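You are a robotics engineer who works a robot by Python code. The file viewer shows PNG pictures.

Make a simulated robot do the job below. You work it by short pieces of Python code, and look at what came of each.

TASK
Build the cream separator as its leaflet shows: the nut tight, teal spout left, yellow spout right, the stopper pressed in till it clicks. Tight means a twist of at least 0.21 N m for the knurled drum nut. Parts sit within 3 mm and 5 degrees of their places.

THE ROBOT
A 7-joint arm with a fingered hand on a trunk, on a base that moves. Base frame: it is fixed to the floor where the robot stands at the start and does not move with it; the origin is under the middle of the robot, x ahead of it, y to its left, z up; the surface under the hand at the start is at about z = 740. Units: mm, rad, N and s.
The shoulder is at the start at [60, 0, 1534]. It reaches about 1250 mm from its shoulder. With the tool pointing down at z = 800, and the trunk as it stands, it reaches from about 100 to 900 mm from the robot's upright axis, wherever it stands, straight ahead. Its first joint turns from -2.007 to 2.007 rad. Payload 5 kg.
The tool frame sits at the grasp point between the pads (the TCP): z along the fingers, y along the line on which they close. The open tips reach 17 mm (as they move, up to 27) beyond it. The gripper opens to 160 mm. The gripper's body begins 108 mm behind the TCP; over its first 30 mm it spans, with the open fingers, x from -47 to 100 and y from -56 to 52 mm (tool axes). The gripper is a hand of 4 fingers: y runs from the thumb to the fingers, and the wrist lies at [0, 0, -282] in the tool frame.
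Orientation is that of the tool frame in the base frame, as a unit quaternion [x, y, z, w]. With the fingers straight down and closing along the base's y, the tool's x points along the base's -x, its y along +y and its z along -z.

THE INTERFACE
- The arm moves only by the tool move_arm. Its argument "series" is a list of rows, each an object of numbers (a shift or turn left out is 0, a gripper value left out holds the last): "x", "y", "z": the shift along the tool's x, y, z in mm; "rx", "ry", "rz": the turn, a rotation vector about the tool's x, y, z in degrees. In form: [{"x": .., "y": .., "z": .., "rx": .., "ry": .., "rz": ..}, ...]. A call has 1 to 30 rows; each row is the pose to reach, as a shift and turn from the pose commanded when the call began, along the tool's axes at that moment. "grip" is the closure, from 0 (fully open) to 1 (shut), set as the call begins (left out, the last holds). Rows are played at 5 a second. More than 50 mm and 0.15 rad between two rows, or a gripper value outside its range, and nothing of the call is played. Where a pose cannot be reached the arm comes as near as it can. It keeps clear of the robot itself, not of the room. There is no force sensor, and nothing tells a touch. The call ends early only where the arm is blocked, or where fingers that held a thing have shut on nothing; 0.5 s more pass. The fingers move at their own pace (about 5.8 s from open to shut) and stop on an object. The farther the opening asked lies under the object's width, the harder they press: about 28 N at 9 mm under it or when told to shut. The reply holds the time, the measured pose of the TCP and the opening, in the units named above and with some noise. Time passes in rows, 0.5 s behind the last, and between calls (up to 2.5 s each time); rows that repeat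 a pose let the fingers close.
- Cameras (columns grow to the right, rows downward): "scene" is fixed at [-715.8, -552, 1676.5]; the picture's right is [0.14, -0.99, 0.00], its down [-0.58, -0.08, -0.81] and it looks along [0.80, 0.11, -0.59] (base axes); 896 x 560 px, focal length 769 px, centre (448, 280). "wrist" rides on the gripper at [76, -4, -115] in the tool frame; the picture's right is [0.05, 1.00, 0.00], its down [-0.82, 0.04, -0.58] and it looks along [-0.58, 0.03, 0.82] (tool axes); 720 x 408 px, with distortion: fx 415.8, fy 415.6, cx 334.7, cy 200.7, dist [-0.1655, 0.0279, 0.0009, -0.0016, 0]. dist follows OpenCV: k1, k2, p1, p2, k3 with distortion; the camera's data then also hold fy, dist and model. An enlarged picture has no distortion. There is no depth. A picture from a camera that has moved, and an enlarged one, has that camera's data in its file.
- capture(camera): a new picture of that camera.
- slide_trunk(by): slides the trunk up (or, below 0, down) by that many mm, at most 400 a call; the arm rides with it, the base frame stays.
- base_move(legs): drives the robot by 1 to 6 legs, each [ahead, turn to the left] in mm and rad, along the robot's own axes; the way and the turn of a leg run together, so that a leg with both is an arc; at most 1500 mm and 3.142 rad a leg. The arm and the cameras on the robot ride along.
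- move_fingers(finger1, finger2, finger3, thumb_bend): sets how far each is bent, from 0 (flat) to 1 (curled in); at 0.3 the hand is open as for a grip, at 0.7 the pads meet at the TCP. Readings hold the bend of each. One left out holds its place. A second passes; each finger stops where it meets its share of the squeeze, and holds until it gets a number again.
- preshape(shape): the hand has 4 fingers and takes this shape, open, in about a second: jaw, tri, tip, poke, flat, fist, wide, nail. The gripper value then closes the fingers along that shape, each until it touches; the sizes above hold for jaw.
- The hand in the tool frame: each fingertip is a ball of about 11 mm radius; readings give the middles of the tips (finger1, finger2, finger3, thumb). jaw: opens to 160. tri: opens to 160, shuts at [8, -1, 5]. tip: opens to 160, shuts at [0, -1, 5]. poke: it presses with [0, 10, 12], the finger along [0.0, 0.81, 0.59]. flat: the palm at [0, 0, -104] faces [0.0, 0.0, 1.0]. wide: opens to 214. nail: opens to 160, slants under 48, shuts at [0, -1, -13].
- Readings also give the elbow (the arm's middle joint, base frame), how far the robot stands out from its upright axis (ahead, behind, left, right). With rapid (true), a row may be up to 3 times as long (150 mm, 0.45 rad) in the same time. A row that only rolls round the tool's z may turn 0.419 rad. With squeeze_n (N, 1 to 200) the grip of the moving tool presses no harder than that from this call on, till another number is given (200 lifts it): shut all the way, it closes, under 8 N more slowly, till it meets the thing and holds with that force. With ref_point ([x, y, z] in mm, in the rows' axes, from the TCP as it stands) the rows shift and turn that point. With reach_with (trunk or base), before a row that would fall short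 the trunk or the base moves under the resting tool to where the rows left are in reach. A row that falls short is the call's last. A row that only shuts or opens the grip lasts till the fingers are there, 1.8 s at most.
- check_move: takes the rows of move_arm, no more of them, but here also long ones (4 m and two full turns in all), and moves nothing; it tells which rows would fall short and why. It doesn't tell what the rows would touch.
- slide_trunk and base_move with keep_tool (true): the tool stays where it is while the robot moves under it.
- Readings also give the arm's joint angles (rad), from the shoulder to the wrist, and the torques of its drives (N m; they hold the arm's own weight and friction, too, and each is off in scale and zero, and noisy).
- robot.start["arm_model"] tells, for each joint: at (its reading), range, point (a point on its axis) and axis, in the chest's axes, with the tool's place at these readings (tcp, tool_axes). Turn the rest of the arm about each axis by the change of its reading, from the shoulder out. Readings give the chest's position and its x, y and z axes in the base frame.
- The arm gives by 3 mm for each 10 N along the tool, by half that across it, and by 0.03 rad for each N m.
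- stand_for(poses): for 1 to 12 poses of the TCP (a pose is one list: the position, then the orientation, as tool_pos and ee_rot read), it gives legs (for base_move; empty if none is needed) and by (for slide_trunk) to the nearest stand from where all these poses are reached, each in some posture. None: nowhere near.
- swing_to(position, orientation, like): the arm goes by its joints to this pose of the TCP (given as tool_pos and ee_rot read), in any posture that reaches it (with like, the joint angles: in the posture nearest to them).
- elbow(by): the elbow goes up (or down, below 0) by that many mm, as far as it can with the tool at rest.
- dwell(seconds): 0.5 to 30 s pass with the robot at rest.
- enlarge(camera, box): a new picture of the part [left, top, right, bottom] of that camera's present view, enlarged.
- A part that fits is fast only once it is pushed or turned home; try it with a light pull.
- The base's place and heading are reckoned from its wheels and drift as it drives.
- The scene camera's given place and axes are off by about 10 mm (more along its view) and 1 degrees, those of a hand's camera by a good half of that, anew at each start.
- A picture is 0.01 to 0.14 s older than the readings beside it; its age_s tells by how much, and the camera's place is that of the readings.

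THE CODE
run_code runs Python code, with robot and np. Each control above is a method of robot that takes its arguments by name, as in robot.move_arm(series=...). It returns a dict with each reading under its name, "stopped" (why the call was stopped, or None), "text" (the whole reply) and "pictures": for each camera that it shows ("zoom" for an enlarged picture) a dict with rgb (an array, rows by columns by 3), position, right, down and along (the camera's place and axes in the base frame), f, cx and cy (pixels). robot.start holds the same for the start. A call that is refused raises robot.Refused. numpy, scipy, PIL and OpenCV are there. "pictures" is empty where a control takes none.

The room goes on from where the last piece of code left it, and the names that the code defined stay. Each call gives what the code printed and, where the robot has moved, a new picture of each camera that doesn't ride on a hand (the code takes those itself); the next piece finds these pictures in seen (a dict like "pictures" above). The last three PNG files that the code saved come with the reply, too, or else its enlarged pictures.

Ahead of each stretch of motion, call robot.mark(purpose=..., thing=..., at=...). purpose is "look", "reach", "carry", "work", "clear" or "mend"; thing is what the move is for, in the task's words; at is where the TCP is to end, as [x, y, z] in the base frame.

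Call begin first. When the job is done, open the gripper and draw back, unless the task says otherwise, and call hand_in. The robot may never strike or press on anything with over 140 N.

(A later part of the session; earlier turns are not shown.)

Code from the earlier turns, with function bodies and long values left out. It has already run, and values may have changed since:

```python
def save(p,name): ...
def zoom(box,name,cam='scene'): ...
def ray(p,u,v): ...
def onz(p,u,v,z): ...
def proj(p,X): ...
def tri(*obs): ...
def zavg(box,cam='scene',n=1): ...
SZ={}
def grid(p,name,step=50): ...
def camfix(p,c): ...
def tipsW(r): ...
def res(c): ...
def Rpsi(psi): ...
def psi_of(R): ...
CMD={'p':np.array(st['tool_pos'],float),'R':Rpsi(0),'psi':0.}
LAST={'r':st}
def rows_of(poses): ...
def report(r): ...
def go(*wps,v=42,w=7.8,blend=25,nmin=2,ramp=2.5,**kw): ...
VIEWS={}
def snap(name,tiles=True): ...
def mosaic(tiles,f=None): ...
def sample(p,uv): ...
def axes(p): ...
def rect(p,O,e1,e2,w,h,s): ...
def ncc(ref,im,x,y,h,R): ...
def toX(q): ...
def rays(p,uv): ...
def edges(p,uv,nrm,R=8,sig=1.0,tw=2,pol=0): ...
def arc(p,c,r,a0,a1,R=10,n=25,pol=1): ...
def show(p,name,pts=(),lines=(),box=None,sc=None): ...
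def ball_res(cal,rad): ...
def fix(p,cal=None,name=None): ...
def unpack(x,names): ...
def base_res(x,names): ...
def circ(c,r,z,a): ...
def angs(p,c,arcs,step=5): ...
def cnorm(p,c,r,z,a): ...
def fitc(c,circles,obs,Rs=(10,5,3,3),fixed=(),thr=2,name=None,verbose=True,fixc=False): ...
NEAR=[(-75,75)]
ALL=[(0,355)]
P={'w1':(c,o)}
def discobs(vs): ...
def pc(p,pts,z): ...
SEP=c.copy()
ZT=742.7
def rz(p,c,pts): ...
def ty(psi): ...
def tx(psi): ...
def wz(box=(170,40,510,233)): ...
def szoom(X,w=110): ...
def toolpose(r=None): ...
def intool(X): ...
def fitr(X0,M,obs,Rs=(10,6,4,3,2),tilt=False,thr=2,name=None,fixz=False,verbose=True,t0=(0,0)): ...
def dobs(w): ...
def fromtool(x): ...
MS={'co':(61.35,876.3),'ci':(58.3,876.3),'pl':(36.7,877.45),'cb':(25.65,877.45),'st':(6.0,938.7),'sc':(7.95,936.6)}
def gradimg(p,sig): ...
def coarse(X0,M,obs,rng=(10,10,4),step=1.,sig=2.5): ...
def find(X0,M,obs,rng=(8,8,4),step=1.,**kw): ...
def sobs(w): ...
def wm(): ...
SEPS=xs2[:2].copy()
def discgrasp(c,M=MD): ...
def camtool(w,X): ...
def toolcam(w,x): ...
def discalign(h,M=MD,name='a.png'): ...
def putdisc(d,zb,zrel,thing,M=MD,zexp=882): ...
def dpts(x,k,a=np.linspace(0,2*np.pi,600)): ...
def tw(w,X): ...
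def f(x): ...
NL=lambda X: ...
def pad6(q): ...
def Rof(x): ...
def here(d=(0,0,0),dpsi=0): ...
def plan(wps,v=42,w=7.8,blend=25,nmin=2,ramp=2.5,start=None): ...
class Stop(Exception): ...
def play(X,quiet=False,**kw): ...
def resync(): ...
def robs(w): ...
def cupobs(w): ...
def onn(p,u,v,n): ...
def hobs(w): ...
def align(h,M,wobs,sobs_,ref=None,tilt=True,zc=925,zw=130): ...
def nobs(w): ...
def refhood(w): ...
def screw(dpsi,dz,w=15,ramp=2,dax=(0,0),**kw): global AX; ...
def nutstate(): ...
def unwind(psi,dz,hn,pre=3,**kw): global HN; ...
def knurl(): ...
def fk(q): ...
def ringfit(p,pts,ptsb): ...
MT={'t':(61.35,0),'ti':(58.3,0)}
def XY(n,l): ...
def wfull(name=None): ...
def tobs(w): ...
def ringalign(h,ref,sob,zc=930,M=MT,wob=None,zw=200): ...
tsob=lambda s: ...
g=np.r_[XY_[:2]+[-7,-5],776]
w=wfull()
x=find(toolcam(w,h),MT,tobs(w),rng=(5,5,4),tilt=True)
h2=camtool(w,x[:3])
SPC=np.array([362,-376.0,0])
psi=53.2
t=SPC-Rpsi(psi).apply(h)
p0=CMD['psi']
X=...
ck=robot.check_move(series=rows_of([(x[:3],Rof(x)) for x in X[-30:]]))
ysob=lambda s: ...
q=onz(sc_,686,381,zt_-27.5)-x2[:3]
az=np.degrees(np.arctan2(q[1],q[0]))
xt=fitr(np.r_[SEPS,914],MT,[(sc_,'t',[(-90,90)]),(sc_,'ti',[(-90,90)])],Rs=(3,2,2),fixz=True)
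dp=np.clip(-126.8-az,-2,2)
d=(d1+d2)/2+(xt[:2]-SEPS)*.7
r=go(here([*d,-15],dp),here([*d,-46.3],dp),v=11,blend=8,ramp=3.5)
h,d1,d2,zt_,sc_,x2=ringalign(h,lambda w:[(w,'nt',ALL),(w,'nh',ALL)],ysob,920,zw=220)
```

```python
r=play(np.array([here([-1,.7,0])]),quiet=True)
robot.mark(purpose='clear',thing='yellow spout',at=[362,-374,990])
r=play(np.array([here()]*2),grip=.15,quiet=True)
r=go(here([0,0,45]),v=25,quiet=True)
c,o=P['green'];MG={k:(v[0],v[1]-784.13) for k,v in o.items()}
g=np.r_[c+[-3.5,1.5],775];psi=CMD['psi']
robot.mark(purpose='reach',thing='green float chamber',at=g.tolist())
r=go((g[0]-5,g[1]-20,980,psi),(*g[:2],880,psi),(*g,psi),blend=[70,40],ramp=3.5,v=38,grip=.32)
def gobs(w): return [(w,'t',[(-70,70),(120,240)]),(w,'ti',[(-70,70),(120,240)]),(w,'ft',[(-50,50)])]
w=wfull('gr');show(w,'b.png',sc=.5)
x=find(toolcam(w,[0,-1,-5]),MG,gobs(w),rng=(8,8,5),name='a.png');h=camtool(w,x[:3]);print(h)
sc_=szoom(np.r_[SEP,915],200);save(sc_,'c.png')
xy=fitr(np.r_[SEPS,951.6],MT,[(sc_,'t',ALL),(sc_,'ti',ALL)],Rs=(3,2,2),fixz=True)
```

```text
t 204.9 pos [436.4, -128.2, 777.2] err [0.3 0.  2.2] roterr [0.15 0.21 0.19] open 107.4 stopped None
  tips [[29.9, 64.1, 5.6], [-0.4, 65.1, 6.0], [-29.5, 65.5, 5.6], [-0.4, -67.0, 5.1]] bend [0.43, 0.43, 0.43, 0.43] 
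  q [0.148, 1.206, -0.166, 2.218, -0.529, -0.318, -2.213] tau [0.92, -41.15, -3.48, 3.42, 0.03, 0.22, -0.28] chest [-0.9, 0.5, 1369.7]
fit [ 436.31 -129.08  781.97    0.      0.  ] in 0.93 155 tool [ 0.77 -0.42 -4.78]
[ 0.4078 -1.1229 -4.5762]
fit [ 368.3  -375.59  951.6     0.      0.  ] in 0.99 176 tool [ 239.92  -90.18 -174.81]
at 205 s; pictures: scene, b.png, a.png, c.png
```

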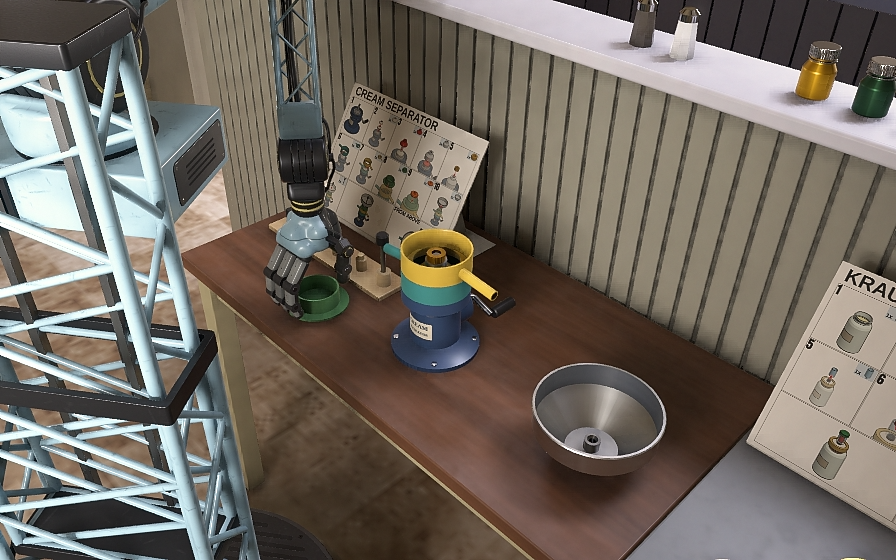

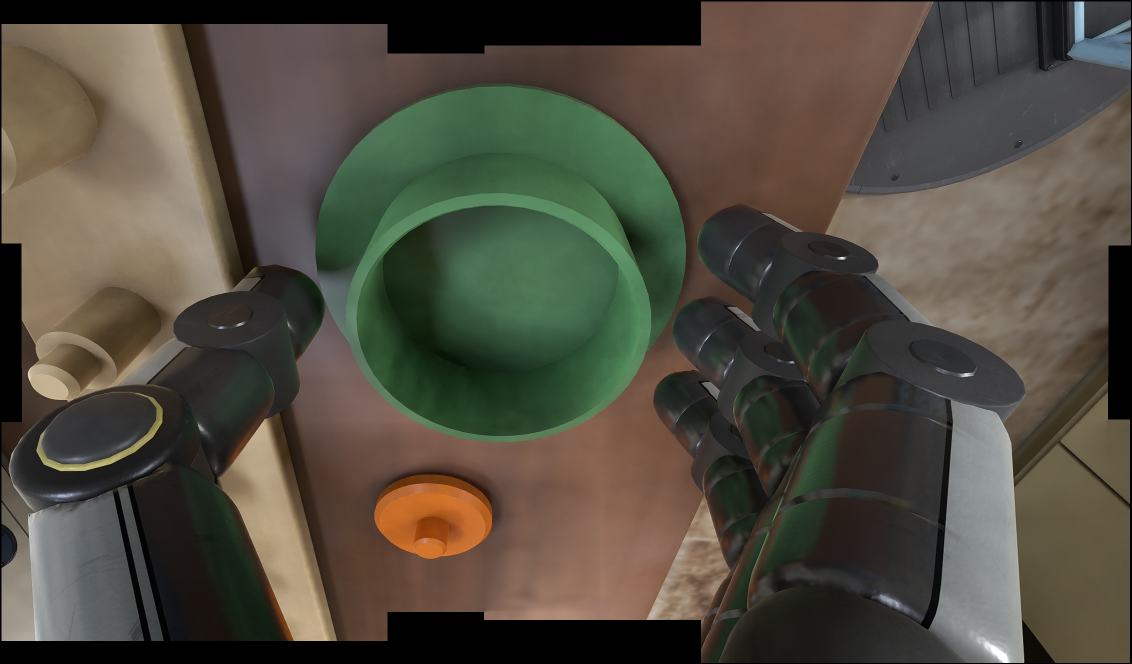

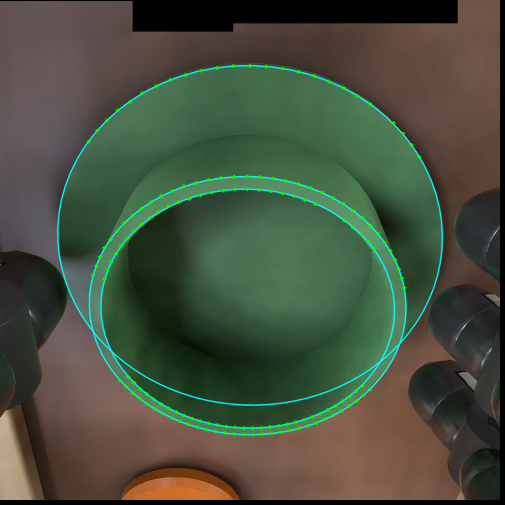

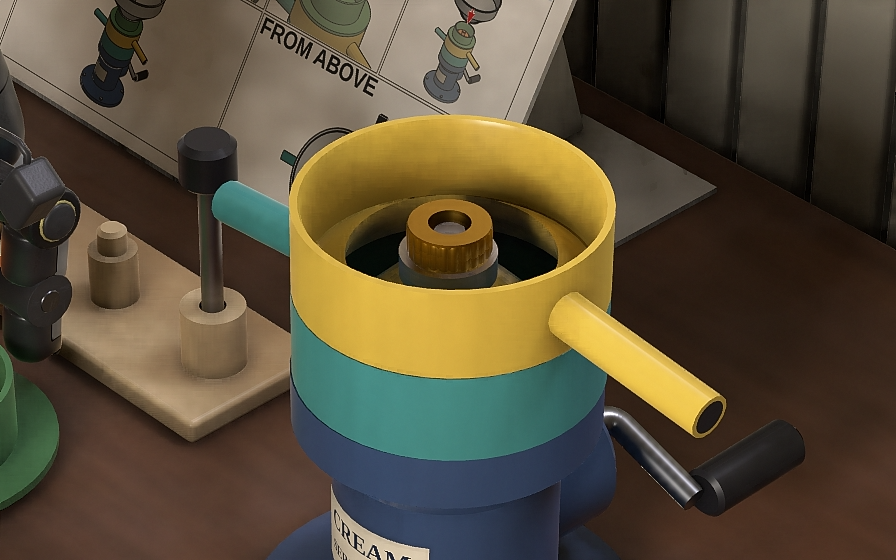

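```python
r=play(np.array([here([0,0,-1])]*7),grip=1,squeeze_n=12)
w=wfull();x=find(toolcam(w,h),MG,gobs(w),rng=(5,5,4),tilt=True);h=camtool(w,x[:3]);print(h);show(w,'c.png',sc=.4)
assert abs(x[3:]).max()<2 and np.linalg.norm(h-[0,-2,-5.5])<3 and 68<r['opening']<88
robot.mark(purpose='carry',thing='green float chamber',at=[361,-374,979])
SPC=np.array([362.3,-375.6,0]);t=SPC-Rpsi(psi).apply(h)
r=go(here([0,0,245]),(t[0]+2,t[1]+8,1022,psi),(t[0],t[1],993,psi),blend=[80,25],ramp=4.5,v=38)
YOFF=xy[:2]-SEPS;MS.update(yt=(61.35,951.6),yi=(58.3,951.6),ft=(81.15,751.6),yb=(61.35,914.0))
w=wfull();show(w,'a.png',sc=.45);sc_=szoom(np.r_[SEP,960],180);save(sc_,'b.png')
```

```text
t 206.8 pos [436.8, -127.0, 775.7] err [0.7 1.2 1.7] roterr [0.15 0.21 0.19] open 80.9 stopped None
  tips [[29.7, 41.8, 5.9], [0.4, 50.2, 6.1], [-30.3, 43.0, 5.5], [0.2, -59.1, 5.2]] bend [0.54, 0.5, 0.54, 0.47] 
  q [0.147, 1.21, -0.168, 2.218, -0.527, -0.319, -2.213] tau [0.85, -40.92, -1.97, 3.45, -0.1, 0.04, -0.43] chest [-0.9, 0.3, 1369.7]
fit [ 437.87 -129.7   780.89    0.07    0.05] in 0.93 163 tool [ 1.54 -2.44 -5.2 ]
[ 0.3573 -3.5359 -5.4377]
t 210.7 pos [361.4, -373.7, 992.6] err [ 1.7 -0.5 -0.4] roterr [0.15 0.21 0.19] open 0.0 stopped None
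  tips [[30.5, 5.5, 5.8], [-0.1, 8.2, 7.1], [-29.5, 7.1, 6.6], [0.8, -13.9, 4.2]] bend [0.71, 0.71, 0.71, 0.7] 
  q [1.122, 0.726, 0.258, 2.258, -0.766, 0.244, -2.688] tau [0.79, -36.79, 4.22, -4.25, 0.16, 0.03, -0.35] chest [-0.9, 0.1, 1369.2]
at 211 s; pictures: scene, c.png, a.png, b.png
```

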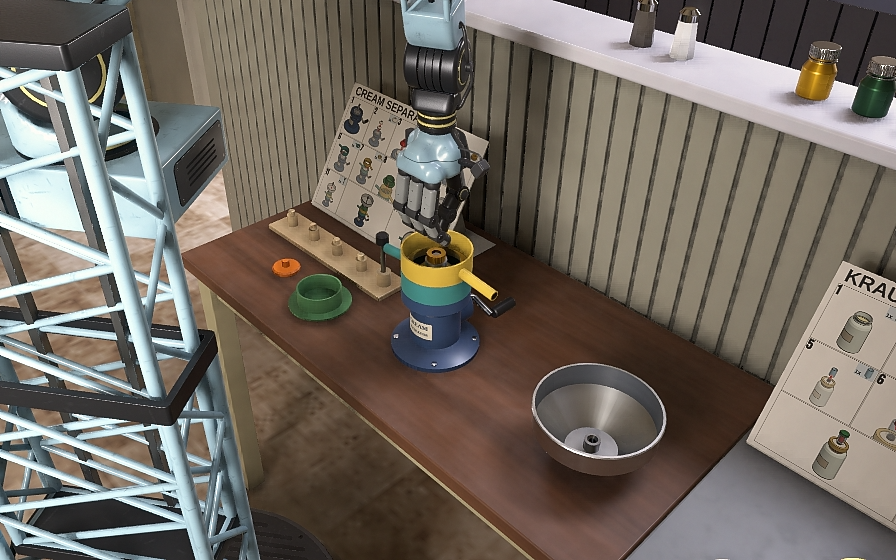

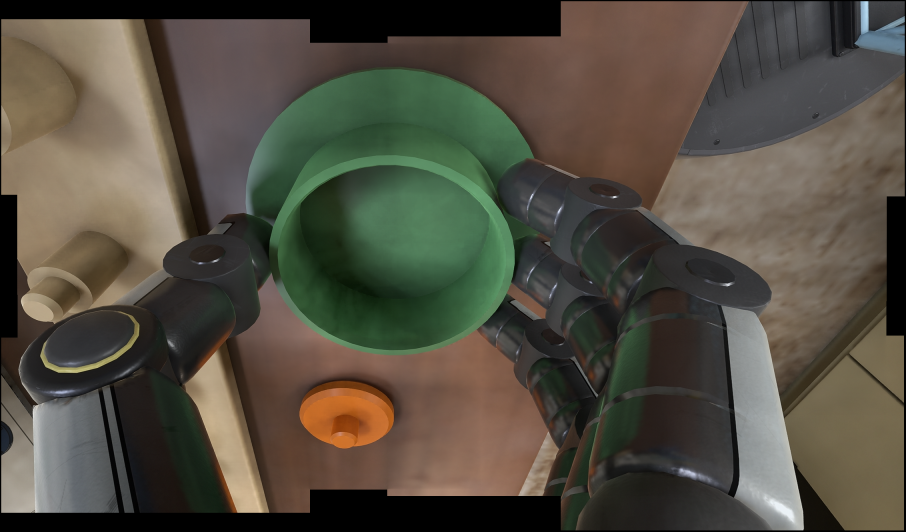

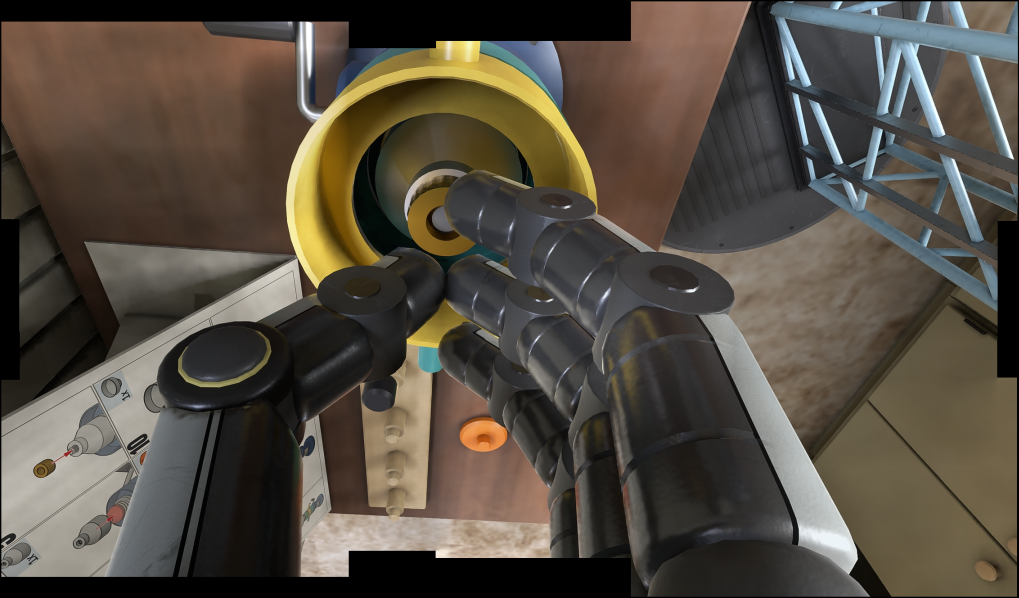

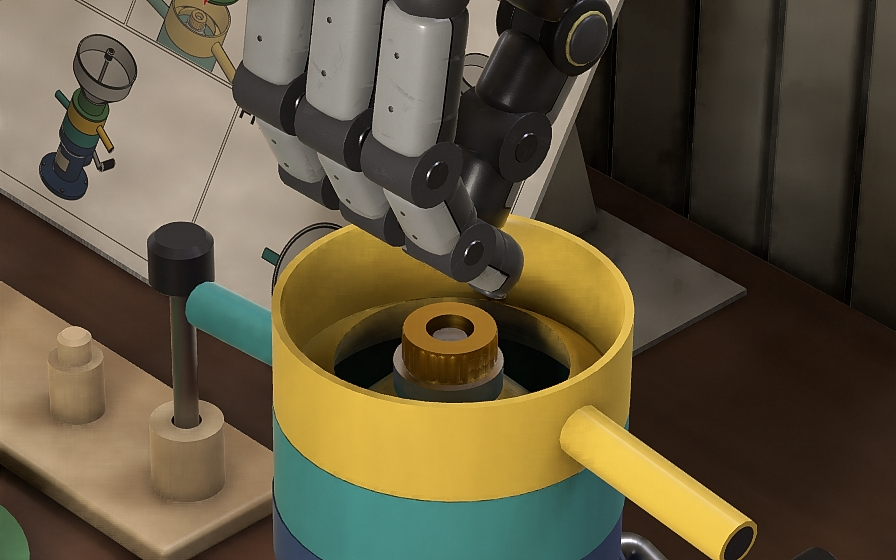

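```python
sg=szoom(np.r_[P['green'][0],770],120)
x=find(np.r_[P['green'][0],784.13],MG,[(sg,'t',ALL),(sg,'ti',ALL),(sg,'ft',NEAR)],rng=(14,14,0),fixz=True);cg=x[:2].copy()
g=np.r_[cg+[-3.5,1.5],772.5]
robot.mark(purpose='mend',thing='green float chamber',at=g.tolist())
r=go(here([0,0,12]),(g[0]-5,g[1]-20,985,psi),(*g[:2],880,psi),(*g[:2],812,psi),blend=[5,70,40],ramp=3,v=29,grip=.34)
assert r['opening']>100
r=go((*g,psi),v=16)
w=wfull('gr');show(w,'b.png',sc=.5)
x=find(toolcam(w,[0,-1,-7]),MG,gobs(w),rng=(8,8,5));h=camtool(w,x[:3]);print(h)
```

```text
fit [ 441.83 -134.79  784.13    0.      0.  ] in 1.0 218 tool [-240.35   75.07  208.81]
t 214.4 pos [438.5, -134.0, 812.2] err [ 0.2 -0.7  0.2] roterr [0.15 0.21 0.19] open 104.5 stopped None
  tips [[30.4, 63.3, 5.9], [0.4, 63.2, 6.3], [-30.2, 62.8, 7.1], [-0.2, -64.7, 4.3]] bend [0.44, 0.44, 0.44, 0.44] 
  q [0.178, 1.119, -0.154, 2.265, -0.543, -0.272, -2.231] tau [0.68, -39.22, -1.95, 3.34, 0.01, 0.27, -0.31] chest [0.2, -0.3, 1368.9]
t 215.6 pos [437.5, -132.8, 774.6] err [-0.8  0.5  2.1] roterr [0.15 0.21 0.19] open 104.5 stopped None
  tips [[30.4, 63.3, 5.9], [0.4, 63.2, 6.3], [-30.2, 62.8, 7.1], [-0.2, -64.7, 4.3]] bend [0.44, 0.44, 0.44, 0.44] 
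  q [0.162, 1.21, -0.164, 2.21, -0.532, -0.312, -2.22] tau [0.14, -41.5, -1.98, 4.04, -0.03, 0.24, -0.36] chest [0.2, -0.3, 1369.0]
fit [ 438.23 -133.87  781.22    0.      0.  ] in 0.93 156 tool [ 0.43 -1.19 -6.63]
[-0.14   -1.2355 -7.4738]
at 216 s; pictures: scene, b.png
```

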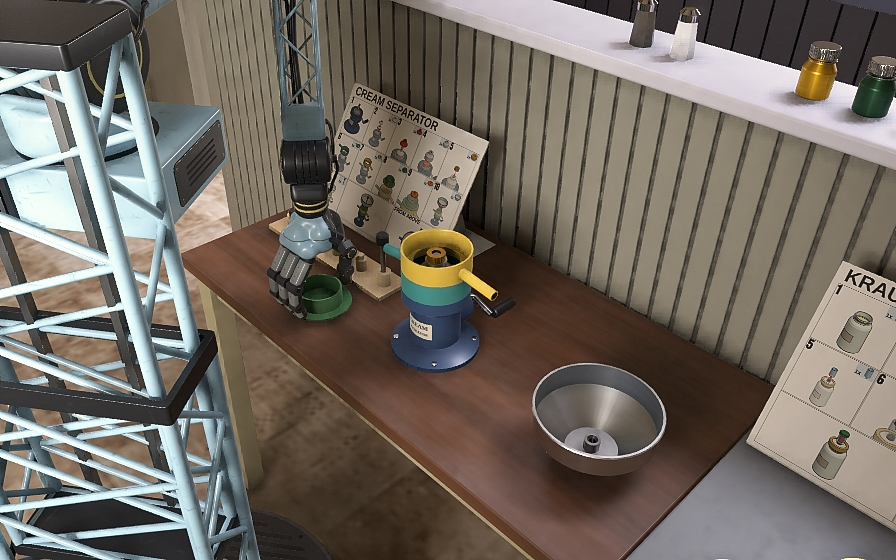

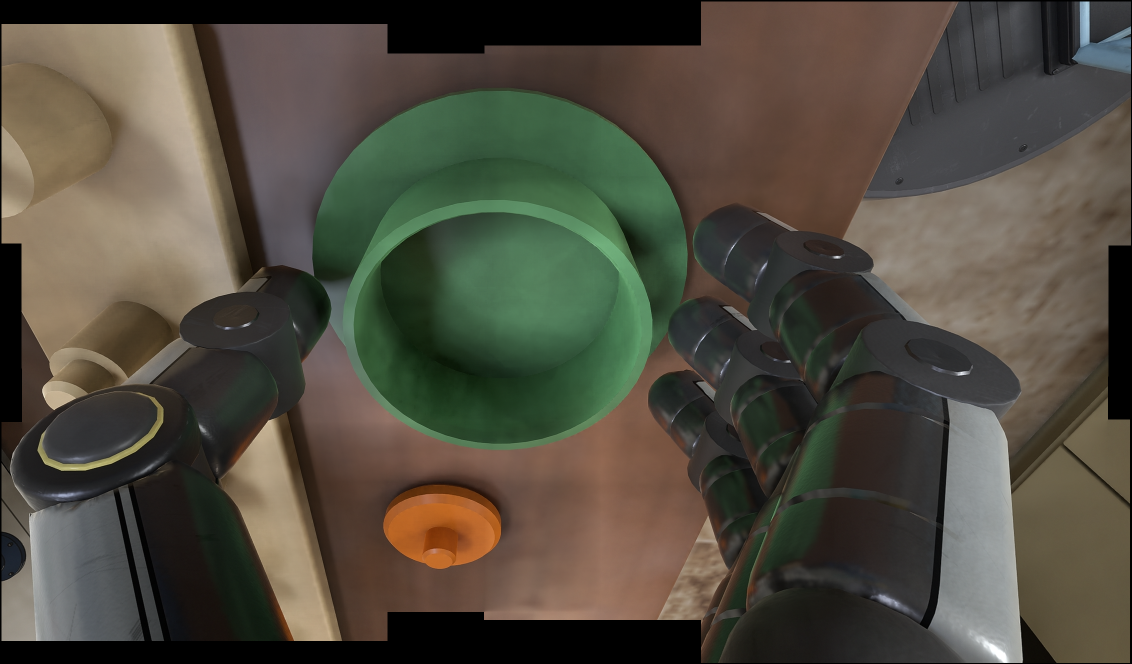

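```python
def span(r=None):
    t=np.array((r or LAST['r'])['fingertips']);return np.linalg.norm(t[1]-t[3])
def grasp(width,n=9,sq=15,d=(0,0,0)):
    r=play(np.array([here(d)]*n),grip=1,squeeze_n=sq)
    for i in range(2):
        if width+23.3-span()>3.5: break
        r=robot.dwell(seconds=.6);LAST['r']=r;report(r)
    print('pressed in by',width+23.3-span());return r
r=grasp(87.2,11,16)
assert 87.2+23.3-span()>3
robot.mark(purpose='carry',thing='green float chamber',at=[361,-374,977])
r=go(here([0,0,28]),v=11)
w=wfull();x=find(toolcam(w,h),MG,gobs(w),rng=(5,6,4),tilt=True);h=camtool(w,x[:3]);print(h);show(w,'c.png',sc=.4)
```

```text
t 220.1 pos [438.2, -133.3, 774.2] err [-0.1 -0.   1.7] roterr [0.15 0.21 0.19] open 74.2 stopped None
  tips [[30.1, 39.2, 6.2], [0.5, 47.9, 6.2], [-29.9, 38.7, 6.0], [0.2, -56.2, 4.4]] bend [0.56, 0.51, 0.56, 0.49] 
  q [0.161, 1.21, -0.164, 2.21, -0.532, -0.311, -2.22] tau [0.93, -40.57, -2.27, 2.35, -0.12, 0.14, -0.24] chest [0.2, -0.2, 1369.0]
pressed in by 6.38400699220125
t 221.2 pos [438.5, -133.2, 802.2] err [0.2 0.1 1.7] roterr [0.15 0.21 0.19] open 74.2 stopped None
  tips [[30.1, 39.2, 6.2], [0.5, 47.9, 6.2], [-29.9, 38.7, 6.0], [0.2, -56.2, 4.4]] bend [0.56, 0.51, 0.56, 0.49] 
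  q [0.168, 1.145, -0.162, 2.25, -0.553, -0.288, -2.211] tau [0.87, -40.04, -1.01, 1.9, -0.18, 0.29, -0.24] chest [0.1, -0.2, 1369.0]
fit [ 439.99 -135.46  810.6     0.15   -0.41] in 0.93 161 tool [ 0.95 -2.5  -8.41]
[ 0.5006 -3.7111 -7.4834]
at 221 s; pictures: scene, c.png
```

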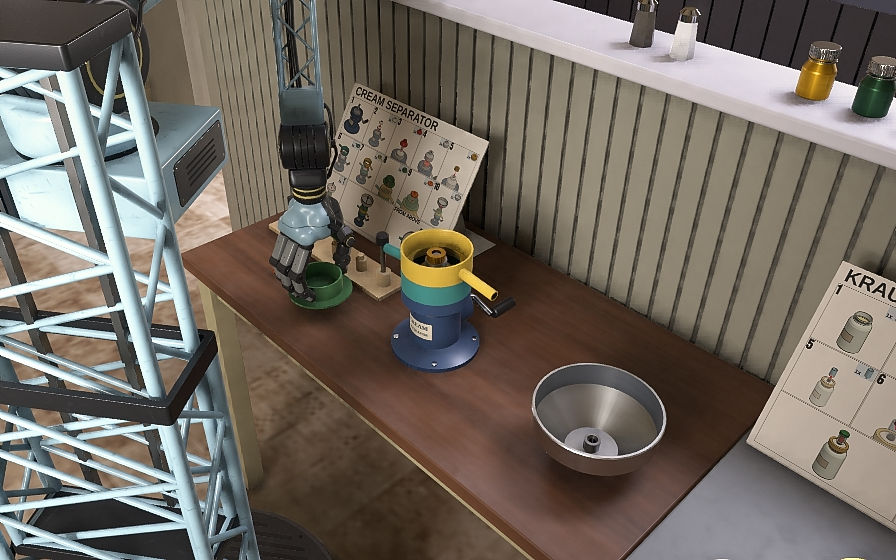

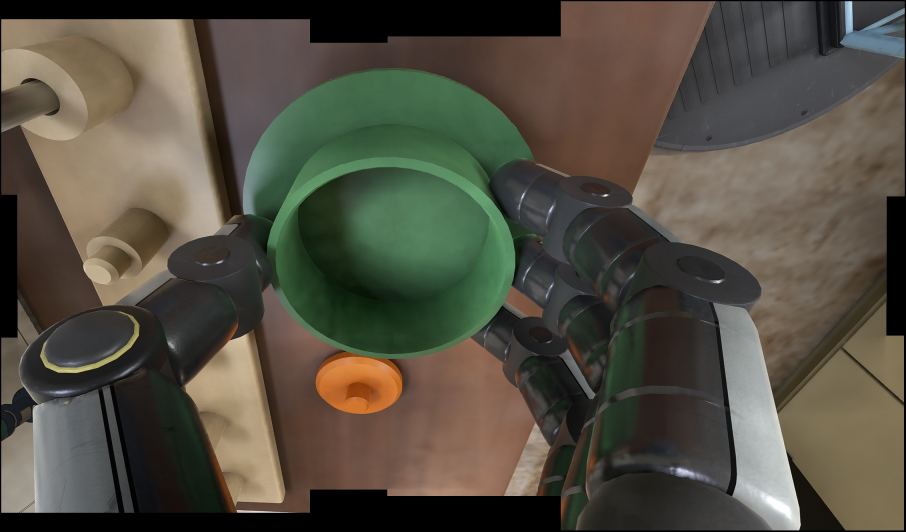

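```python
SPC=np.array([362.3,-375.6,0]);t=SPC-Rpsi(psi).apply(h)
r=go(here([0,0,220]),(t[0]+2,t[1]+8,1022,psi),(t[0],t[1],992,psi),blend=[80,25],ramp=4,v=36)
w=wfull();show(w,'a.png',sc=.45);sc_=szoom(np.r_[SEP,960],180);save(sc_,'b.png')
x=find(toolcam(w,h),MG,gobs(w),rng=(4,4,3),tilt=True);h=camtool(w,x[:3]);print(h)
xs=find([362.5,-377,-1.5],MS,[(w,'yt',[(-60,60)]),(w,'yi',[(-40,40)])],rng=(3,3,2),name='c.png')
x2=find(x[:3]-xs[:3]+np.r_[SEPS+YOFF,0],MG,[(sc_,'fb',[(0,80)]),(sc_,'ft',[(0,100)]),(sc_,'t',[(0,120)]),(sc_,'ti',[(0,120)])],rng=(4,4,0),fixz=True,t0=x[3:])
print('wrist',xs[:2]-x[:2],'scene',SEPS+YOFF-x2[:2],'top',x[2]-xs[2])
```

```text
t 224.8 pos [358.7, -374.2, 993.0] err [-0.9 -1.2  1. ] roterr [0.46 0.1  0.25] open 74.2 stopped None
  tips [[30.1, 39.2, 6.2], [0.5, 47.9, 6.2], [-29.9, 38.7, 6.0], [0.2, -56.2, 4.4]] bend [0.56, 0.51, 0.56, 0.49] 
  q [1.115, 0.726, 0.248, 2.258, -0.749, 0.241, -2.705] tau [0.89, -38.52, 3.66, -4.02, -0.06, 0.16, -0.29] chest [-1.3, -1.3, 1369.3]
fit [ 361.29 -376.15 1000.96    0.08   -0.4 ] in 0.9 161 tool [ 0.01 -3.19 -7.98]
[ 0.5176 -3.7288 -7.5056]
fit [ 362.25 -377.31   -0.41    0.      0.  ] in 0.82 44 tool [  5.8  -10.89 993.35]
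fit [ 367.4  -374.45 1001.37    0.08   -0.4 ] in 0.98 110 tool [-4.97 -7.12 -8.39]
wrist [ 0.9595 -1.1605] scene [ 0.9046 -1.1379] top 1001.3687275693128
at 225 s; pictures: scene, a.png, b.png, c.png
```

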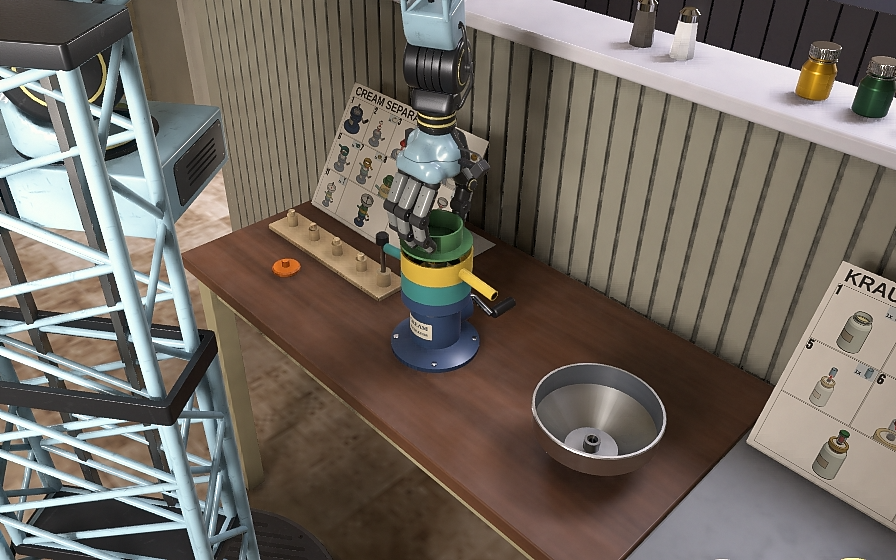

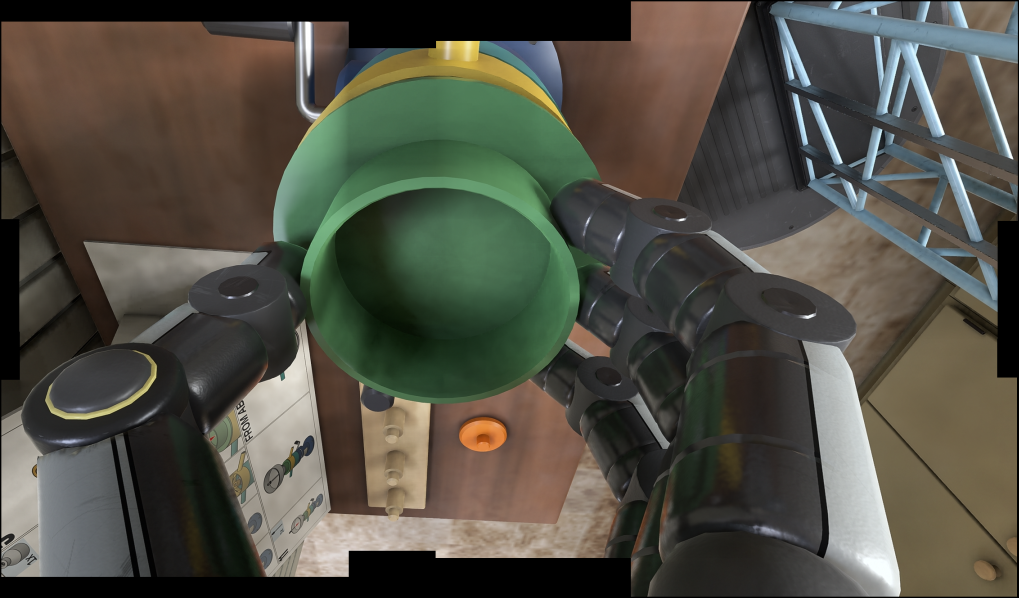

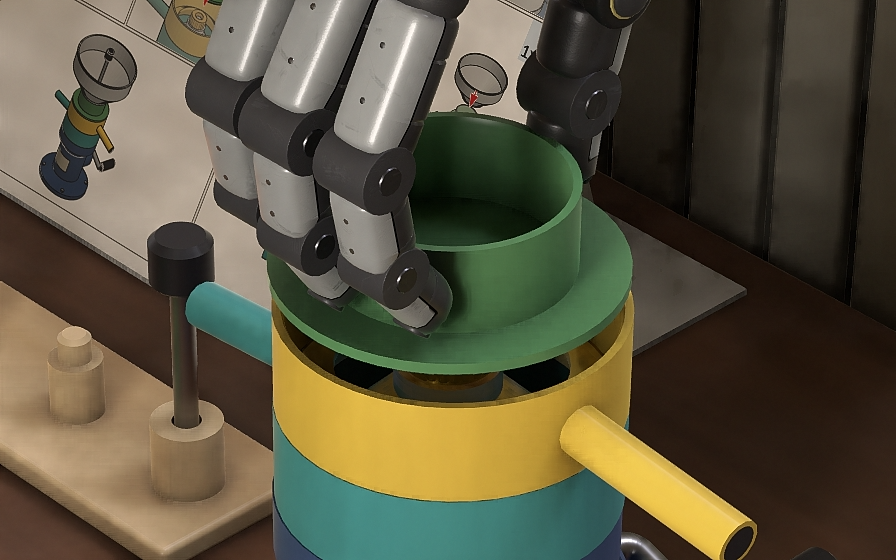

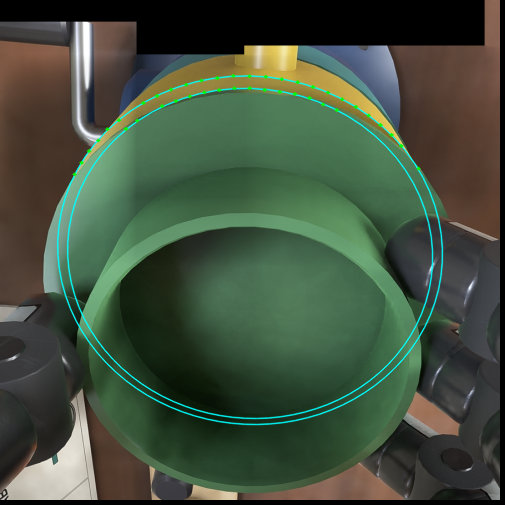

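```python
r=go(here([.1,-.7,-5]),here([.1,-.7,-14.5]),v=5,blend=3,ramp=1.5)
w=wfull();sc_=szoom(np.r_[SEP,960],180);save(sc_,'b.png')
x=find(toolcam(w,h),MG,gobs(w),rng=(4,4,3),tilt=True);print(camtool(w,x[:3]))
x2=find(np.r_[SEPS,987.4],MG,[(sc_,'fb',[(0,80)]),(sc_,'ft',[(0,100)]),(sc_,'t',[(0,120)]),(sc_,'ti',[(0,120)])],rng=(4,4,0),fixz=True)
op=fix(SZ['green']);wg=fix(mosaic(VIEWS['gr']['tiles']));wg['position']=wg['position']+np.r_[cg,784.13]-[438.23,-133.87,781.22]
co,e=tri((op,237,66),(wg,879,1118));print(co,e)
for n,pts in dict(kt=[(212,67),(237,81),(262,65),(237,52)],kc=[(207,70),(238,88),(268,68)],kb=[(211,104),(240,121),(270,102)],dt=[(143,112),(245,161),(343,104),(270,51)],dc=[(134,122),(245,175),(352,112)],db=[(136,135),(245,190),(353,125)]).items(): print(n,rz(op,co,pts))
save(szoom(co-[0,0,10],50),'a.png');show(wg,'c.png',box=[730,940,1040,1170])
print('green floor',rz(wg,np.r_[cg,0],[(762,540),(1000,756),(1238,560),(850,700)]))
```

```text
t 226.0 pos [359.0, -374.1, 979.2] err [-0.7 -0.4  1.7] roterr [0.31 0.16 0.25] open 74.3 stopped None
  tips [[30.1, 39.2, 6.2], [0.5, 47.9, 6.2], [-29.9, 38.7, 6.0], [0.2, -56.2, 4.4]] bend [0.56, 0.51, 0.57, 0.48] 
  q [1.086, 0.754, 0.215, 2.25, -0.764, 0.213, -2.684] tau [0.99, -37.78, 2.81, -4.16, -0.15, 0.24, -0.28] chest [-1.2, -1.3, 1369.3]
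fit [ 361.59 -376.32  986.33    0.05   -0.07] in 0.92 159 tool [ 0.25 -3.36 -7.15]
[ 0.4402 -3.857  -7.5317]
fit [ 367.78 -374.81  987.4     0.      0.  ] in 0.99 110 tool [-4.62 -7.47 -8.23]
[539.808  -32.9223 766.5665] [np.float64(0.3363908861116515), np.float64(0.33639088611131795)]
kt [  6.69 766.88]
kc [  8.12 765.46]
kb [  7.89 754.76]
dt [ 26.49 754.07]
dc [ 28.94 751.42]
db [ 28.86 746.6 ]
green floor [ 39.63 751.19]
at 226 s; pictures: scene, b.png, a.png, c.png
```

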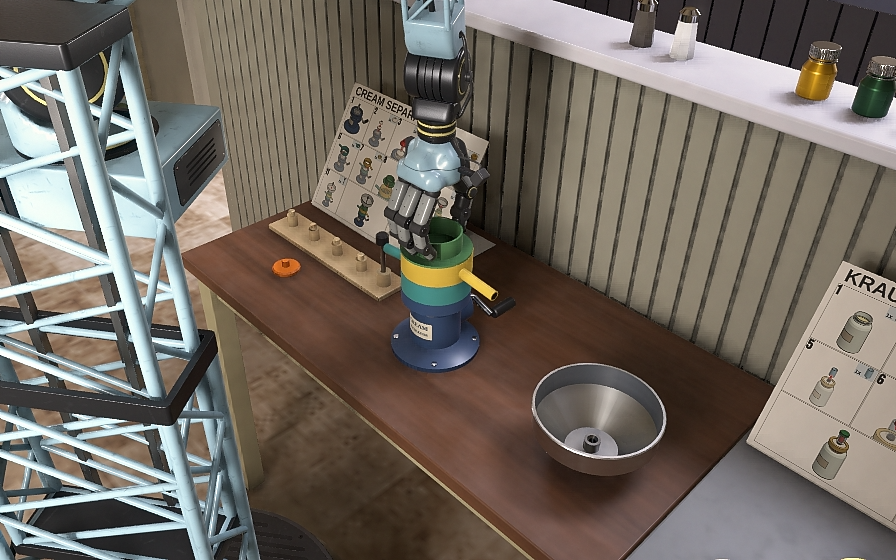

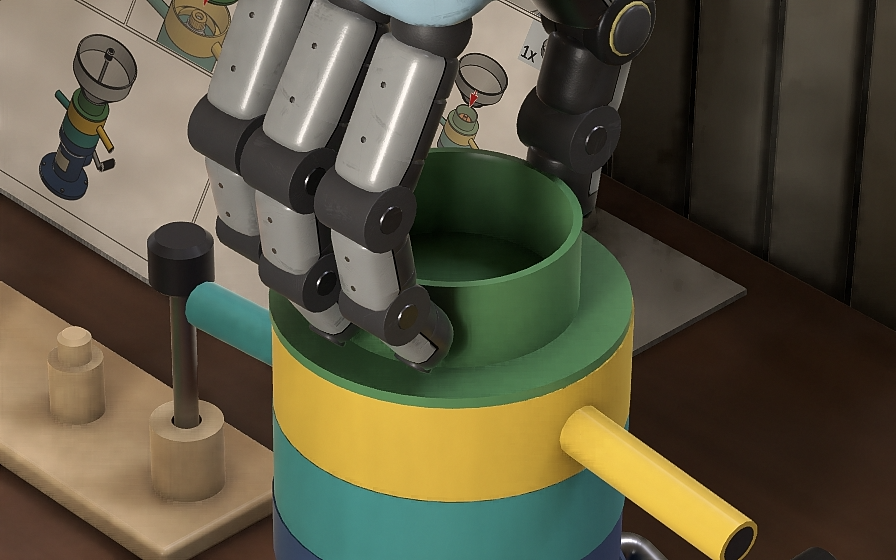

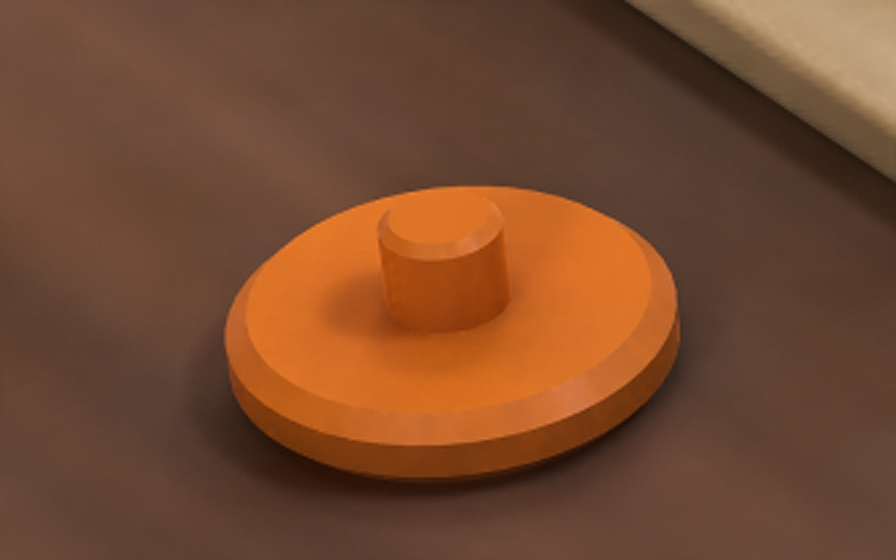

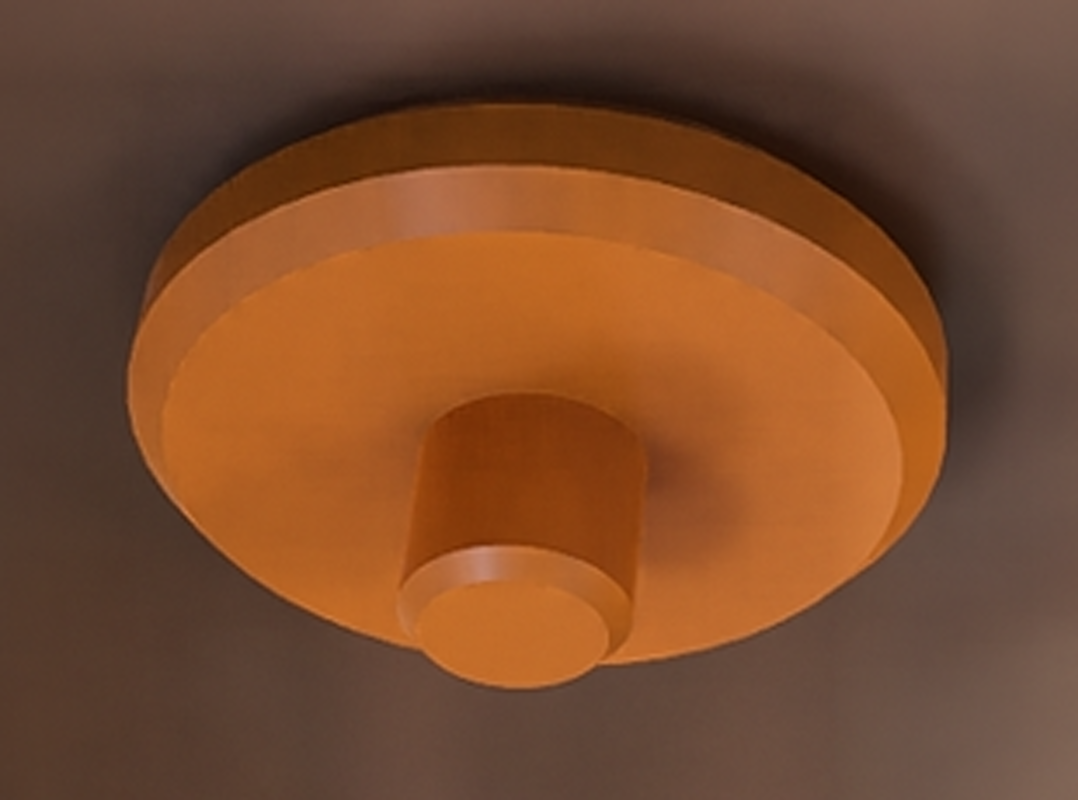

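```python
so=szoom(co-[0,0,10],60)
c,o=fitc(co[:2],{'kt':[6.6,766.7],'kc':[8,765.3],'kb':[8,754.3],'dt':[26.5,754.1],'dc':[28.9,751.4],'db':[28.9,746.3]},sum([[(p,'kt',ALL),(p,'kc',NEAR),(p,'kb',[(-60,60)]),(p,'dt',[(-100,100)]),(p,'dc',[(-100,100)]),(p,'db',[(-60,60)])] for p in(so,wg)],[]),Rs=(3,2,2),thr=.7)
MO={k:(v[0],v[1]-ZT) for k,v in o.items()};GC=x2[:2].copy()
robot.mark(purpose='clear',thing='green float chamber',at=[360,-374,1025])
r=robot.preshape(shape='tip');LAST['r']=r
g=np.r_[c+[-2.5,2.0],ZT-4.2+11.4+18.4]
robot.mark(purpose='reach',thing='orange float',at=g.tolist())
r=go(here([0,0,52]),(g[0]-20,g[1]-40,1000,psi,-2),(*g[:2],870,psi,-2),(*g[:2],g[2]+18,psi,-2),blend=[15,90,40],ramp=3.5,v=34,grip=.82)
def oobs(w): return [(w,'kt',ALL),(w,'kc',NEAR),(w,'dt',[(-70,70)]),(w,'dc',[(-70,70)]),(w,'db',[(-50,50)])]
w=wm();show(w,'b.png')
x=find(toolcam(w,[0,-2,48]),MO,oobs(w),rng=(8,8,4),name='a.png',thr=.7);h=camtool(w,x[:3]);print(h,CMD['R'].apply(h))
sc_=szoom(np.r_[SEP,950],180);save(sc_,'c.png');xg=fitr(np.r_[GC,987.4],MG,[(sc_,'t',ALL),(sc_,'ti',ALL),(sc_,'ft',[(-110,110)])],Rs=(3,2,2),fixz=True,tilt=True)
```

```text
c [540.44 -32.41] {'kt': [6.45, 766.85], 'kc': [7.86, 765.23], 'kb': [7.88, 753.91], 'dt': [25.71, 753.82], 'dc': [28.68, 750.94], 'db': [28.52, 745.81]} med 0.21 in 0.97
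t 231.4 pos [536.9, -30.8, 788.1] err [-1.  -0.4  1.8] roterr [-0.01  0.14 -0.01] open 29.1 stopped None
  tips [[29.8, 123.8, -15.3], [-0.2, 26.3, 6.2], [-29.9, 122.3, -12.9], [-0.1, -28.2, 3.6]] bend [0.02, 0.63, 0.02, 0.63] 
  q [0.068, 1.155, -0.007, 2.051, -0.651, -0.042, -1.927] tau [1.28, -44.09, -0.24, 0.01, 0.06, 0.26, -0.17] chest [-1.3, -0.8, 1369.3]
fit [539.14 -29.91 740.26   0.     0.  ] in 0.98 227 tool [-2.12 -3.03 47.76]
[-0.8106 -4.0463 47.9182] [  2.3905  -0.7527 -48.0302]
fit [ 366.39 -374.26  987.4    -0.08   -0.02] in 0.98 220 tool [ 378.    -58.95 -200.98]
at 231 s; pictures: scene, b.png, a.png, c.png
```

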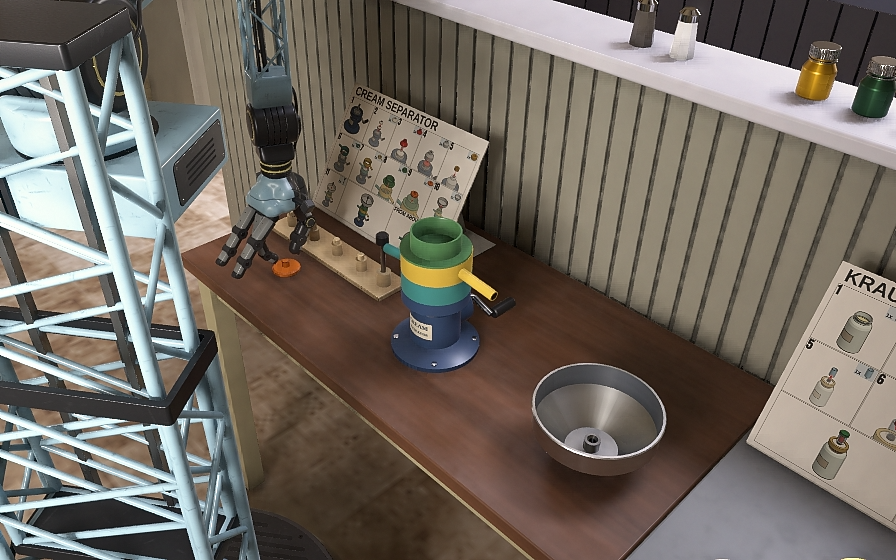

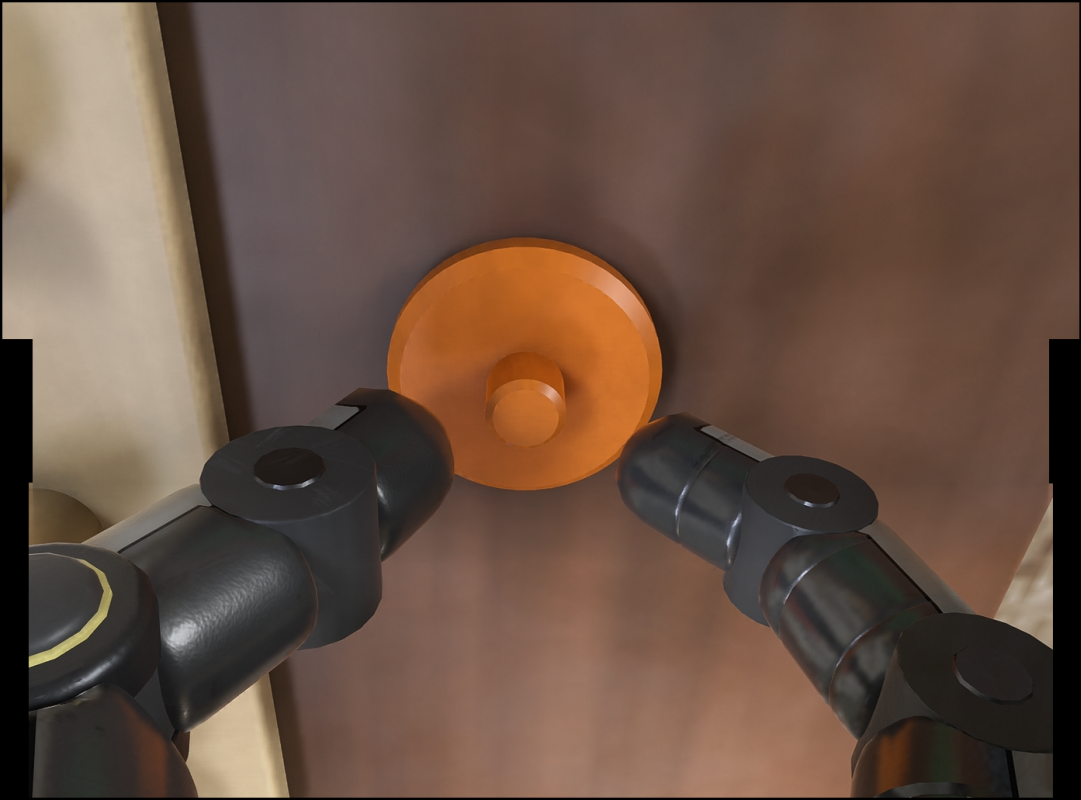

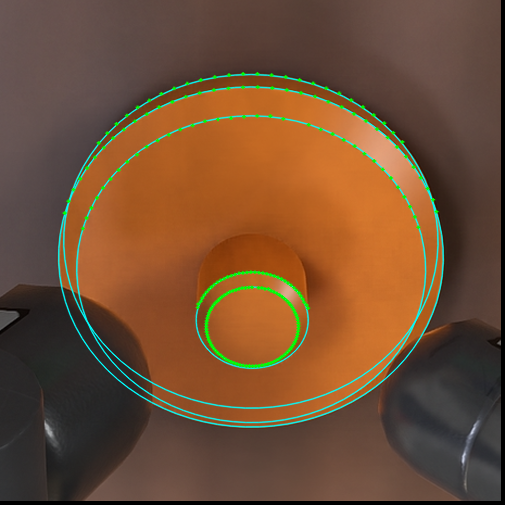

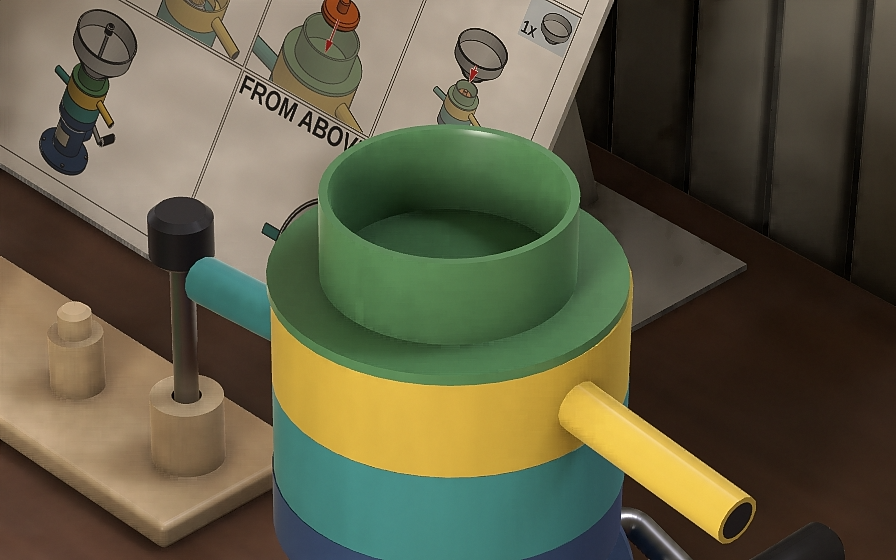

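```python
GC=xg[:2].copy()
r=go(here([2.2,-.6,-7]),here([2.2,-.6,-19.2]),v=6,blend=3,ramp=1.5,grip=.85)
w=wm();x=find(toolcam(w,[0,-1.4,28.8]),MO,oobs(w),rng=(4,4,3),thr=.7);h=camtool(w,x[:3]);print(h,CMD['R'].apply(h));save(szoom(co,70),'c.png')
assert abs(h[0])<1.3 and 27.5<h[2]<30
r=play(np.array([here([0,0,min(0,28.8-h[2])])]),grip=1,squeeze_n=5)
w=wm();x=find(toolcam(w,h),MO,oobs(w),rng=(4,4,3),thr=.7,tilt=True);h=camtool(w,x[:3]);print(h,15.8+23.3-span());show(w,'a.png');save(szoom(co,70),'b.png')
```

```text
t 232.9 pos [540.0, -32.0, 770.4] err [-0.1 -1.   3.3] roterr [-0.06 -0.02 -0.01] open 24.5 stopped None
  tips [[29.3, 124.6, -15.2], [-0.3, 22.4, 6.0], [-30.4, 121.1, -12.0], [0.3, -22.8, 3.6]] bend [0.01, 0.64, 0.03, 0.64] 
  q [0.059, 1.192, -0.016, 2.023, -0.651, -0.054, -1.922] tau [0.39, -43.01, 0.73, -0.77, -0.06, 0.21, -0.37] chest [-1.3, -1.0, 1369.3]
fit [538.34 -32.01 739.71   0.     0.  ] in 0.84 223 tool [ 0.97  0.28 30.72]
[-0.2052 -1.7274 30.5629] [  0.653   -0.2257 -30.6046]
Traceback (most recent call last):
  File "code84", line 4, in <module>
    assert abs(h[0])<1.3 and 27.5<h[2]<30
           ^^^^^^^^^^^^^^^^^^^^^^^^^^^^^^
AssertionError
at 233 s; pictures: scene, c.png
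```

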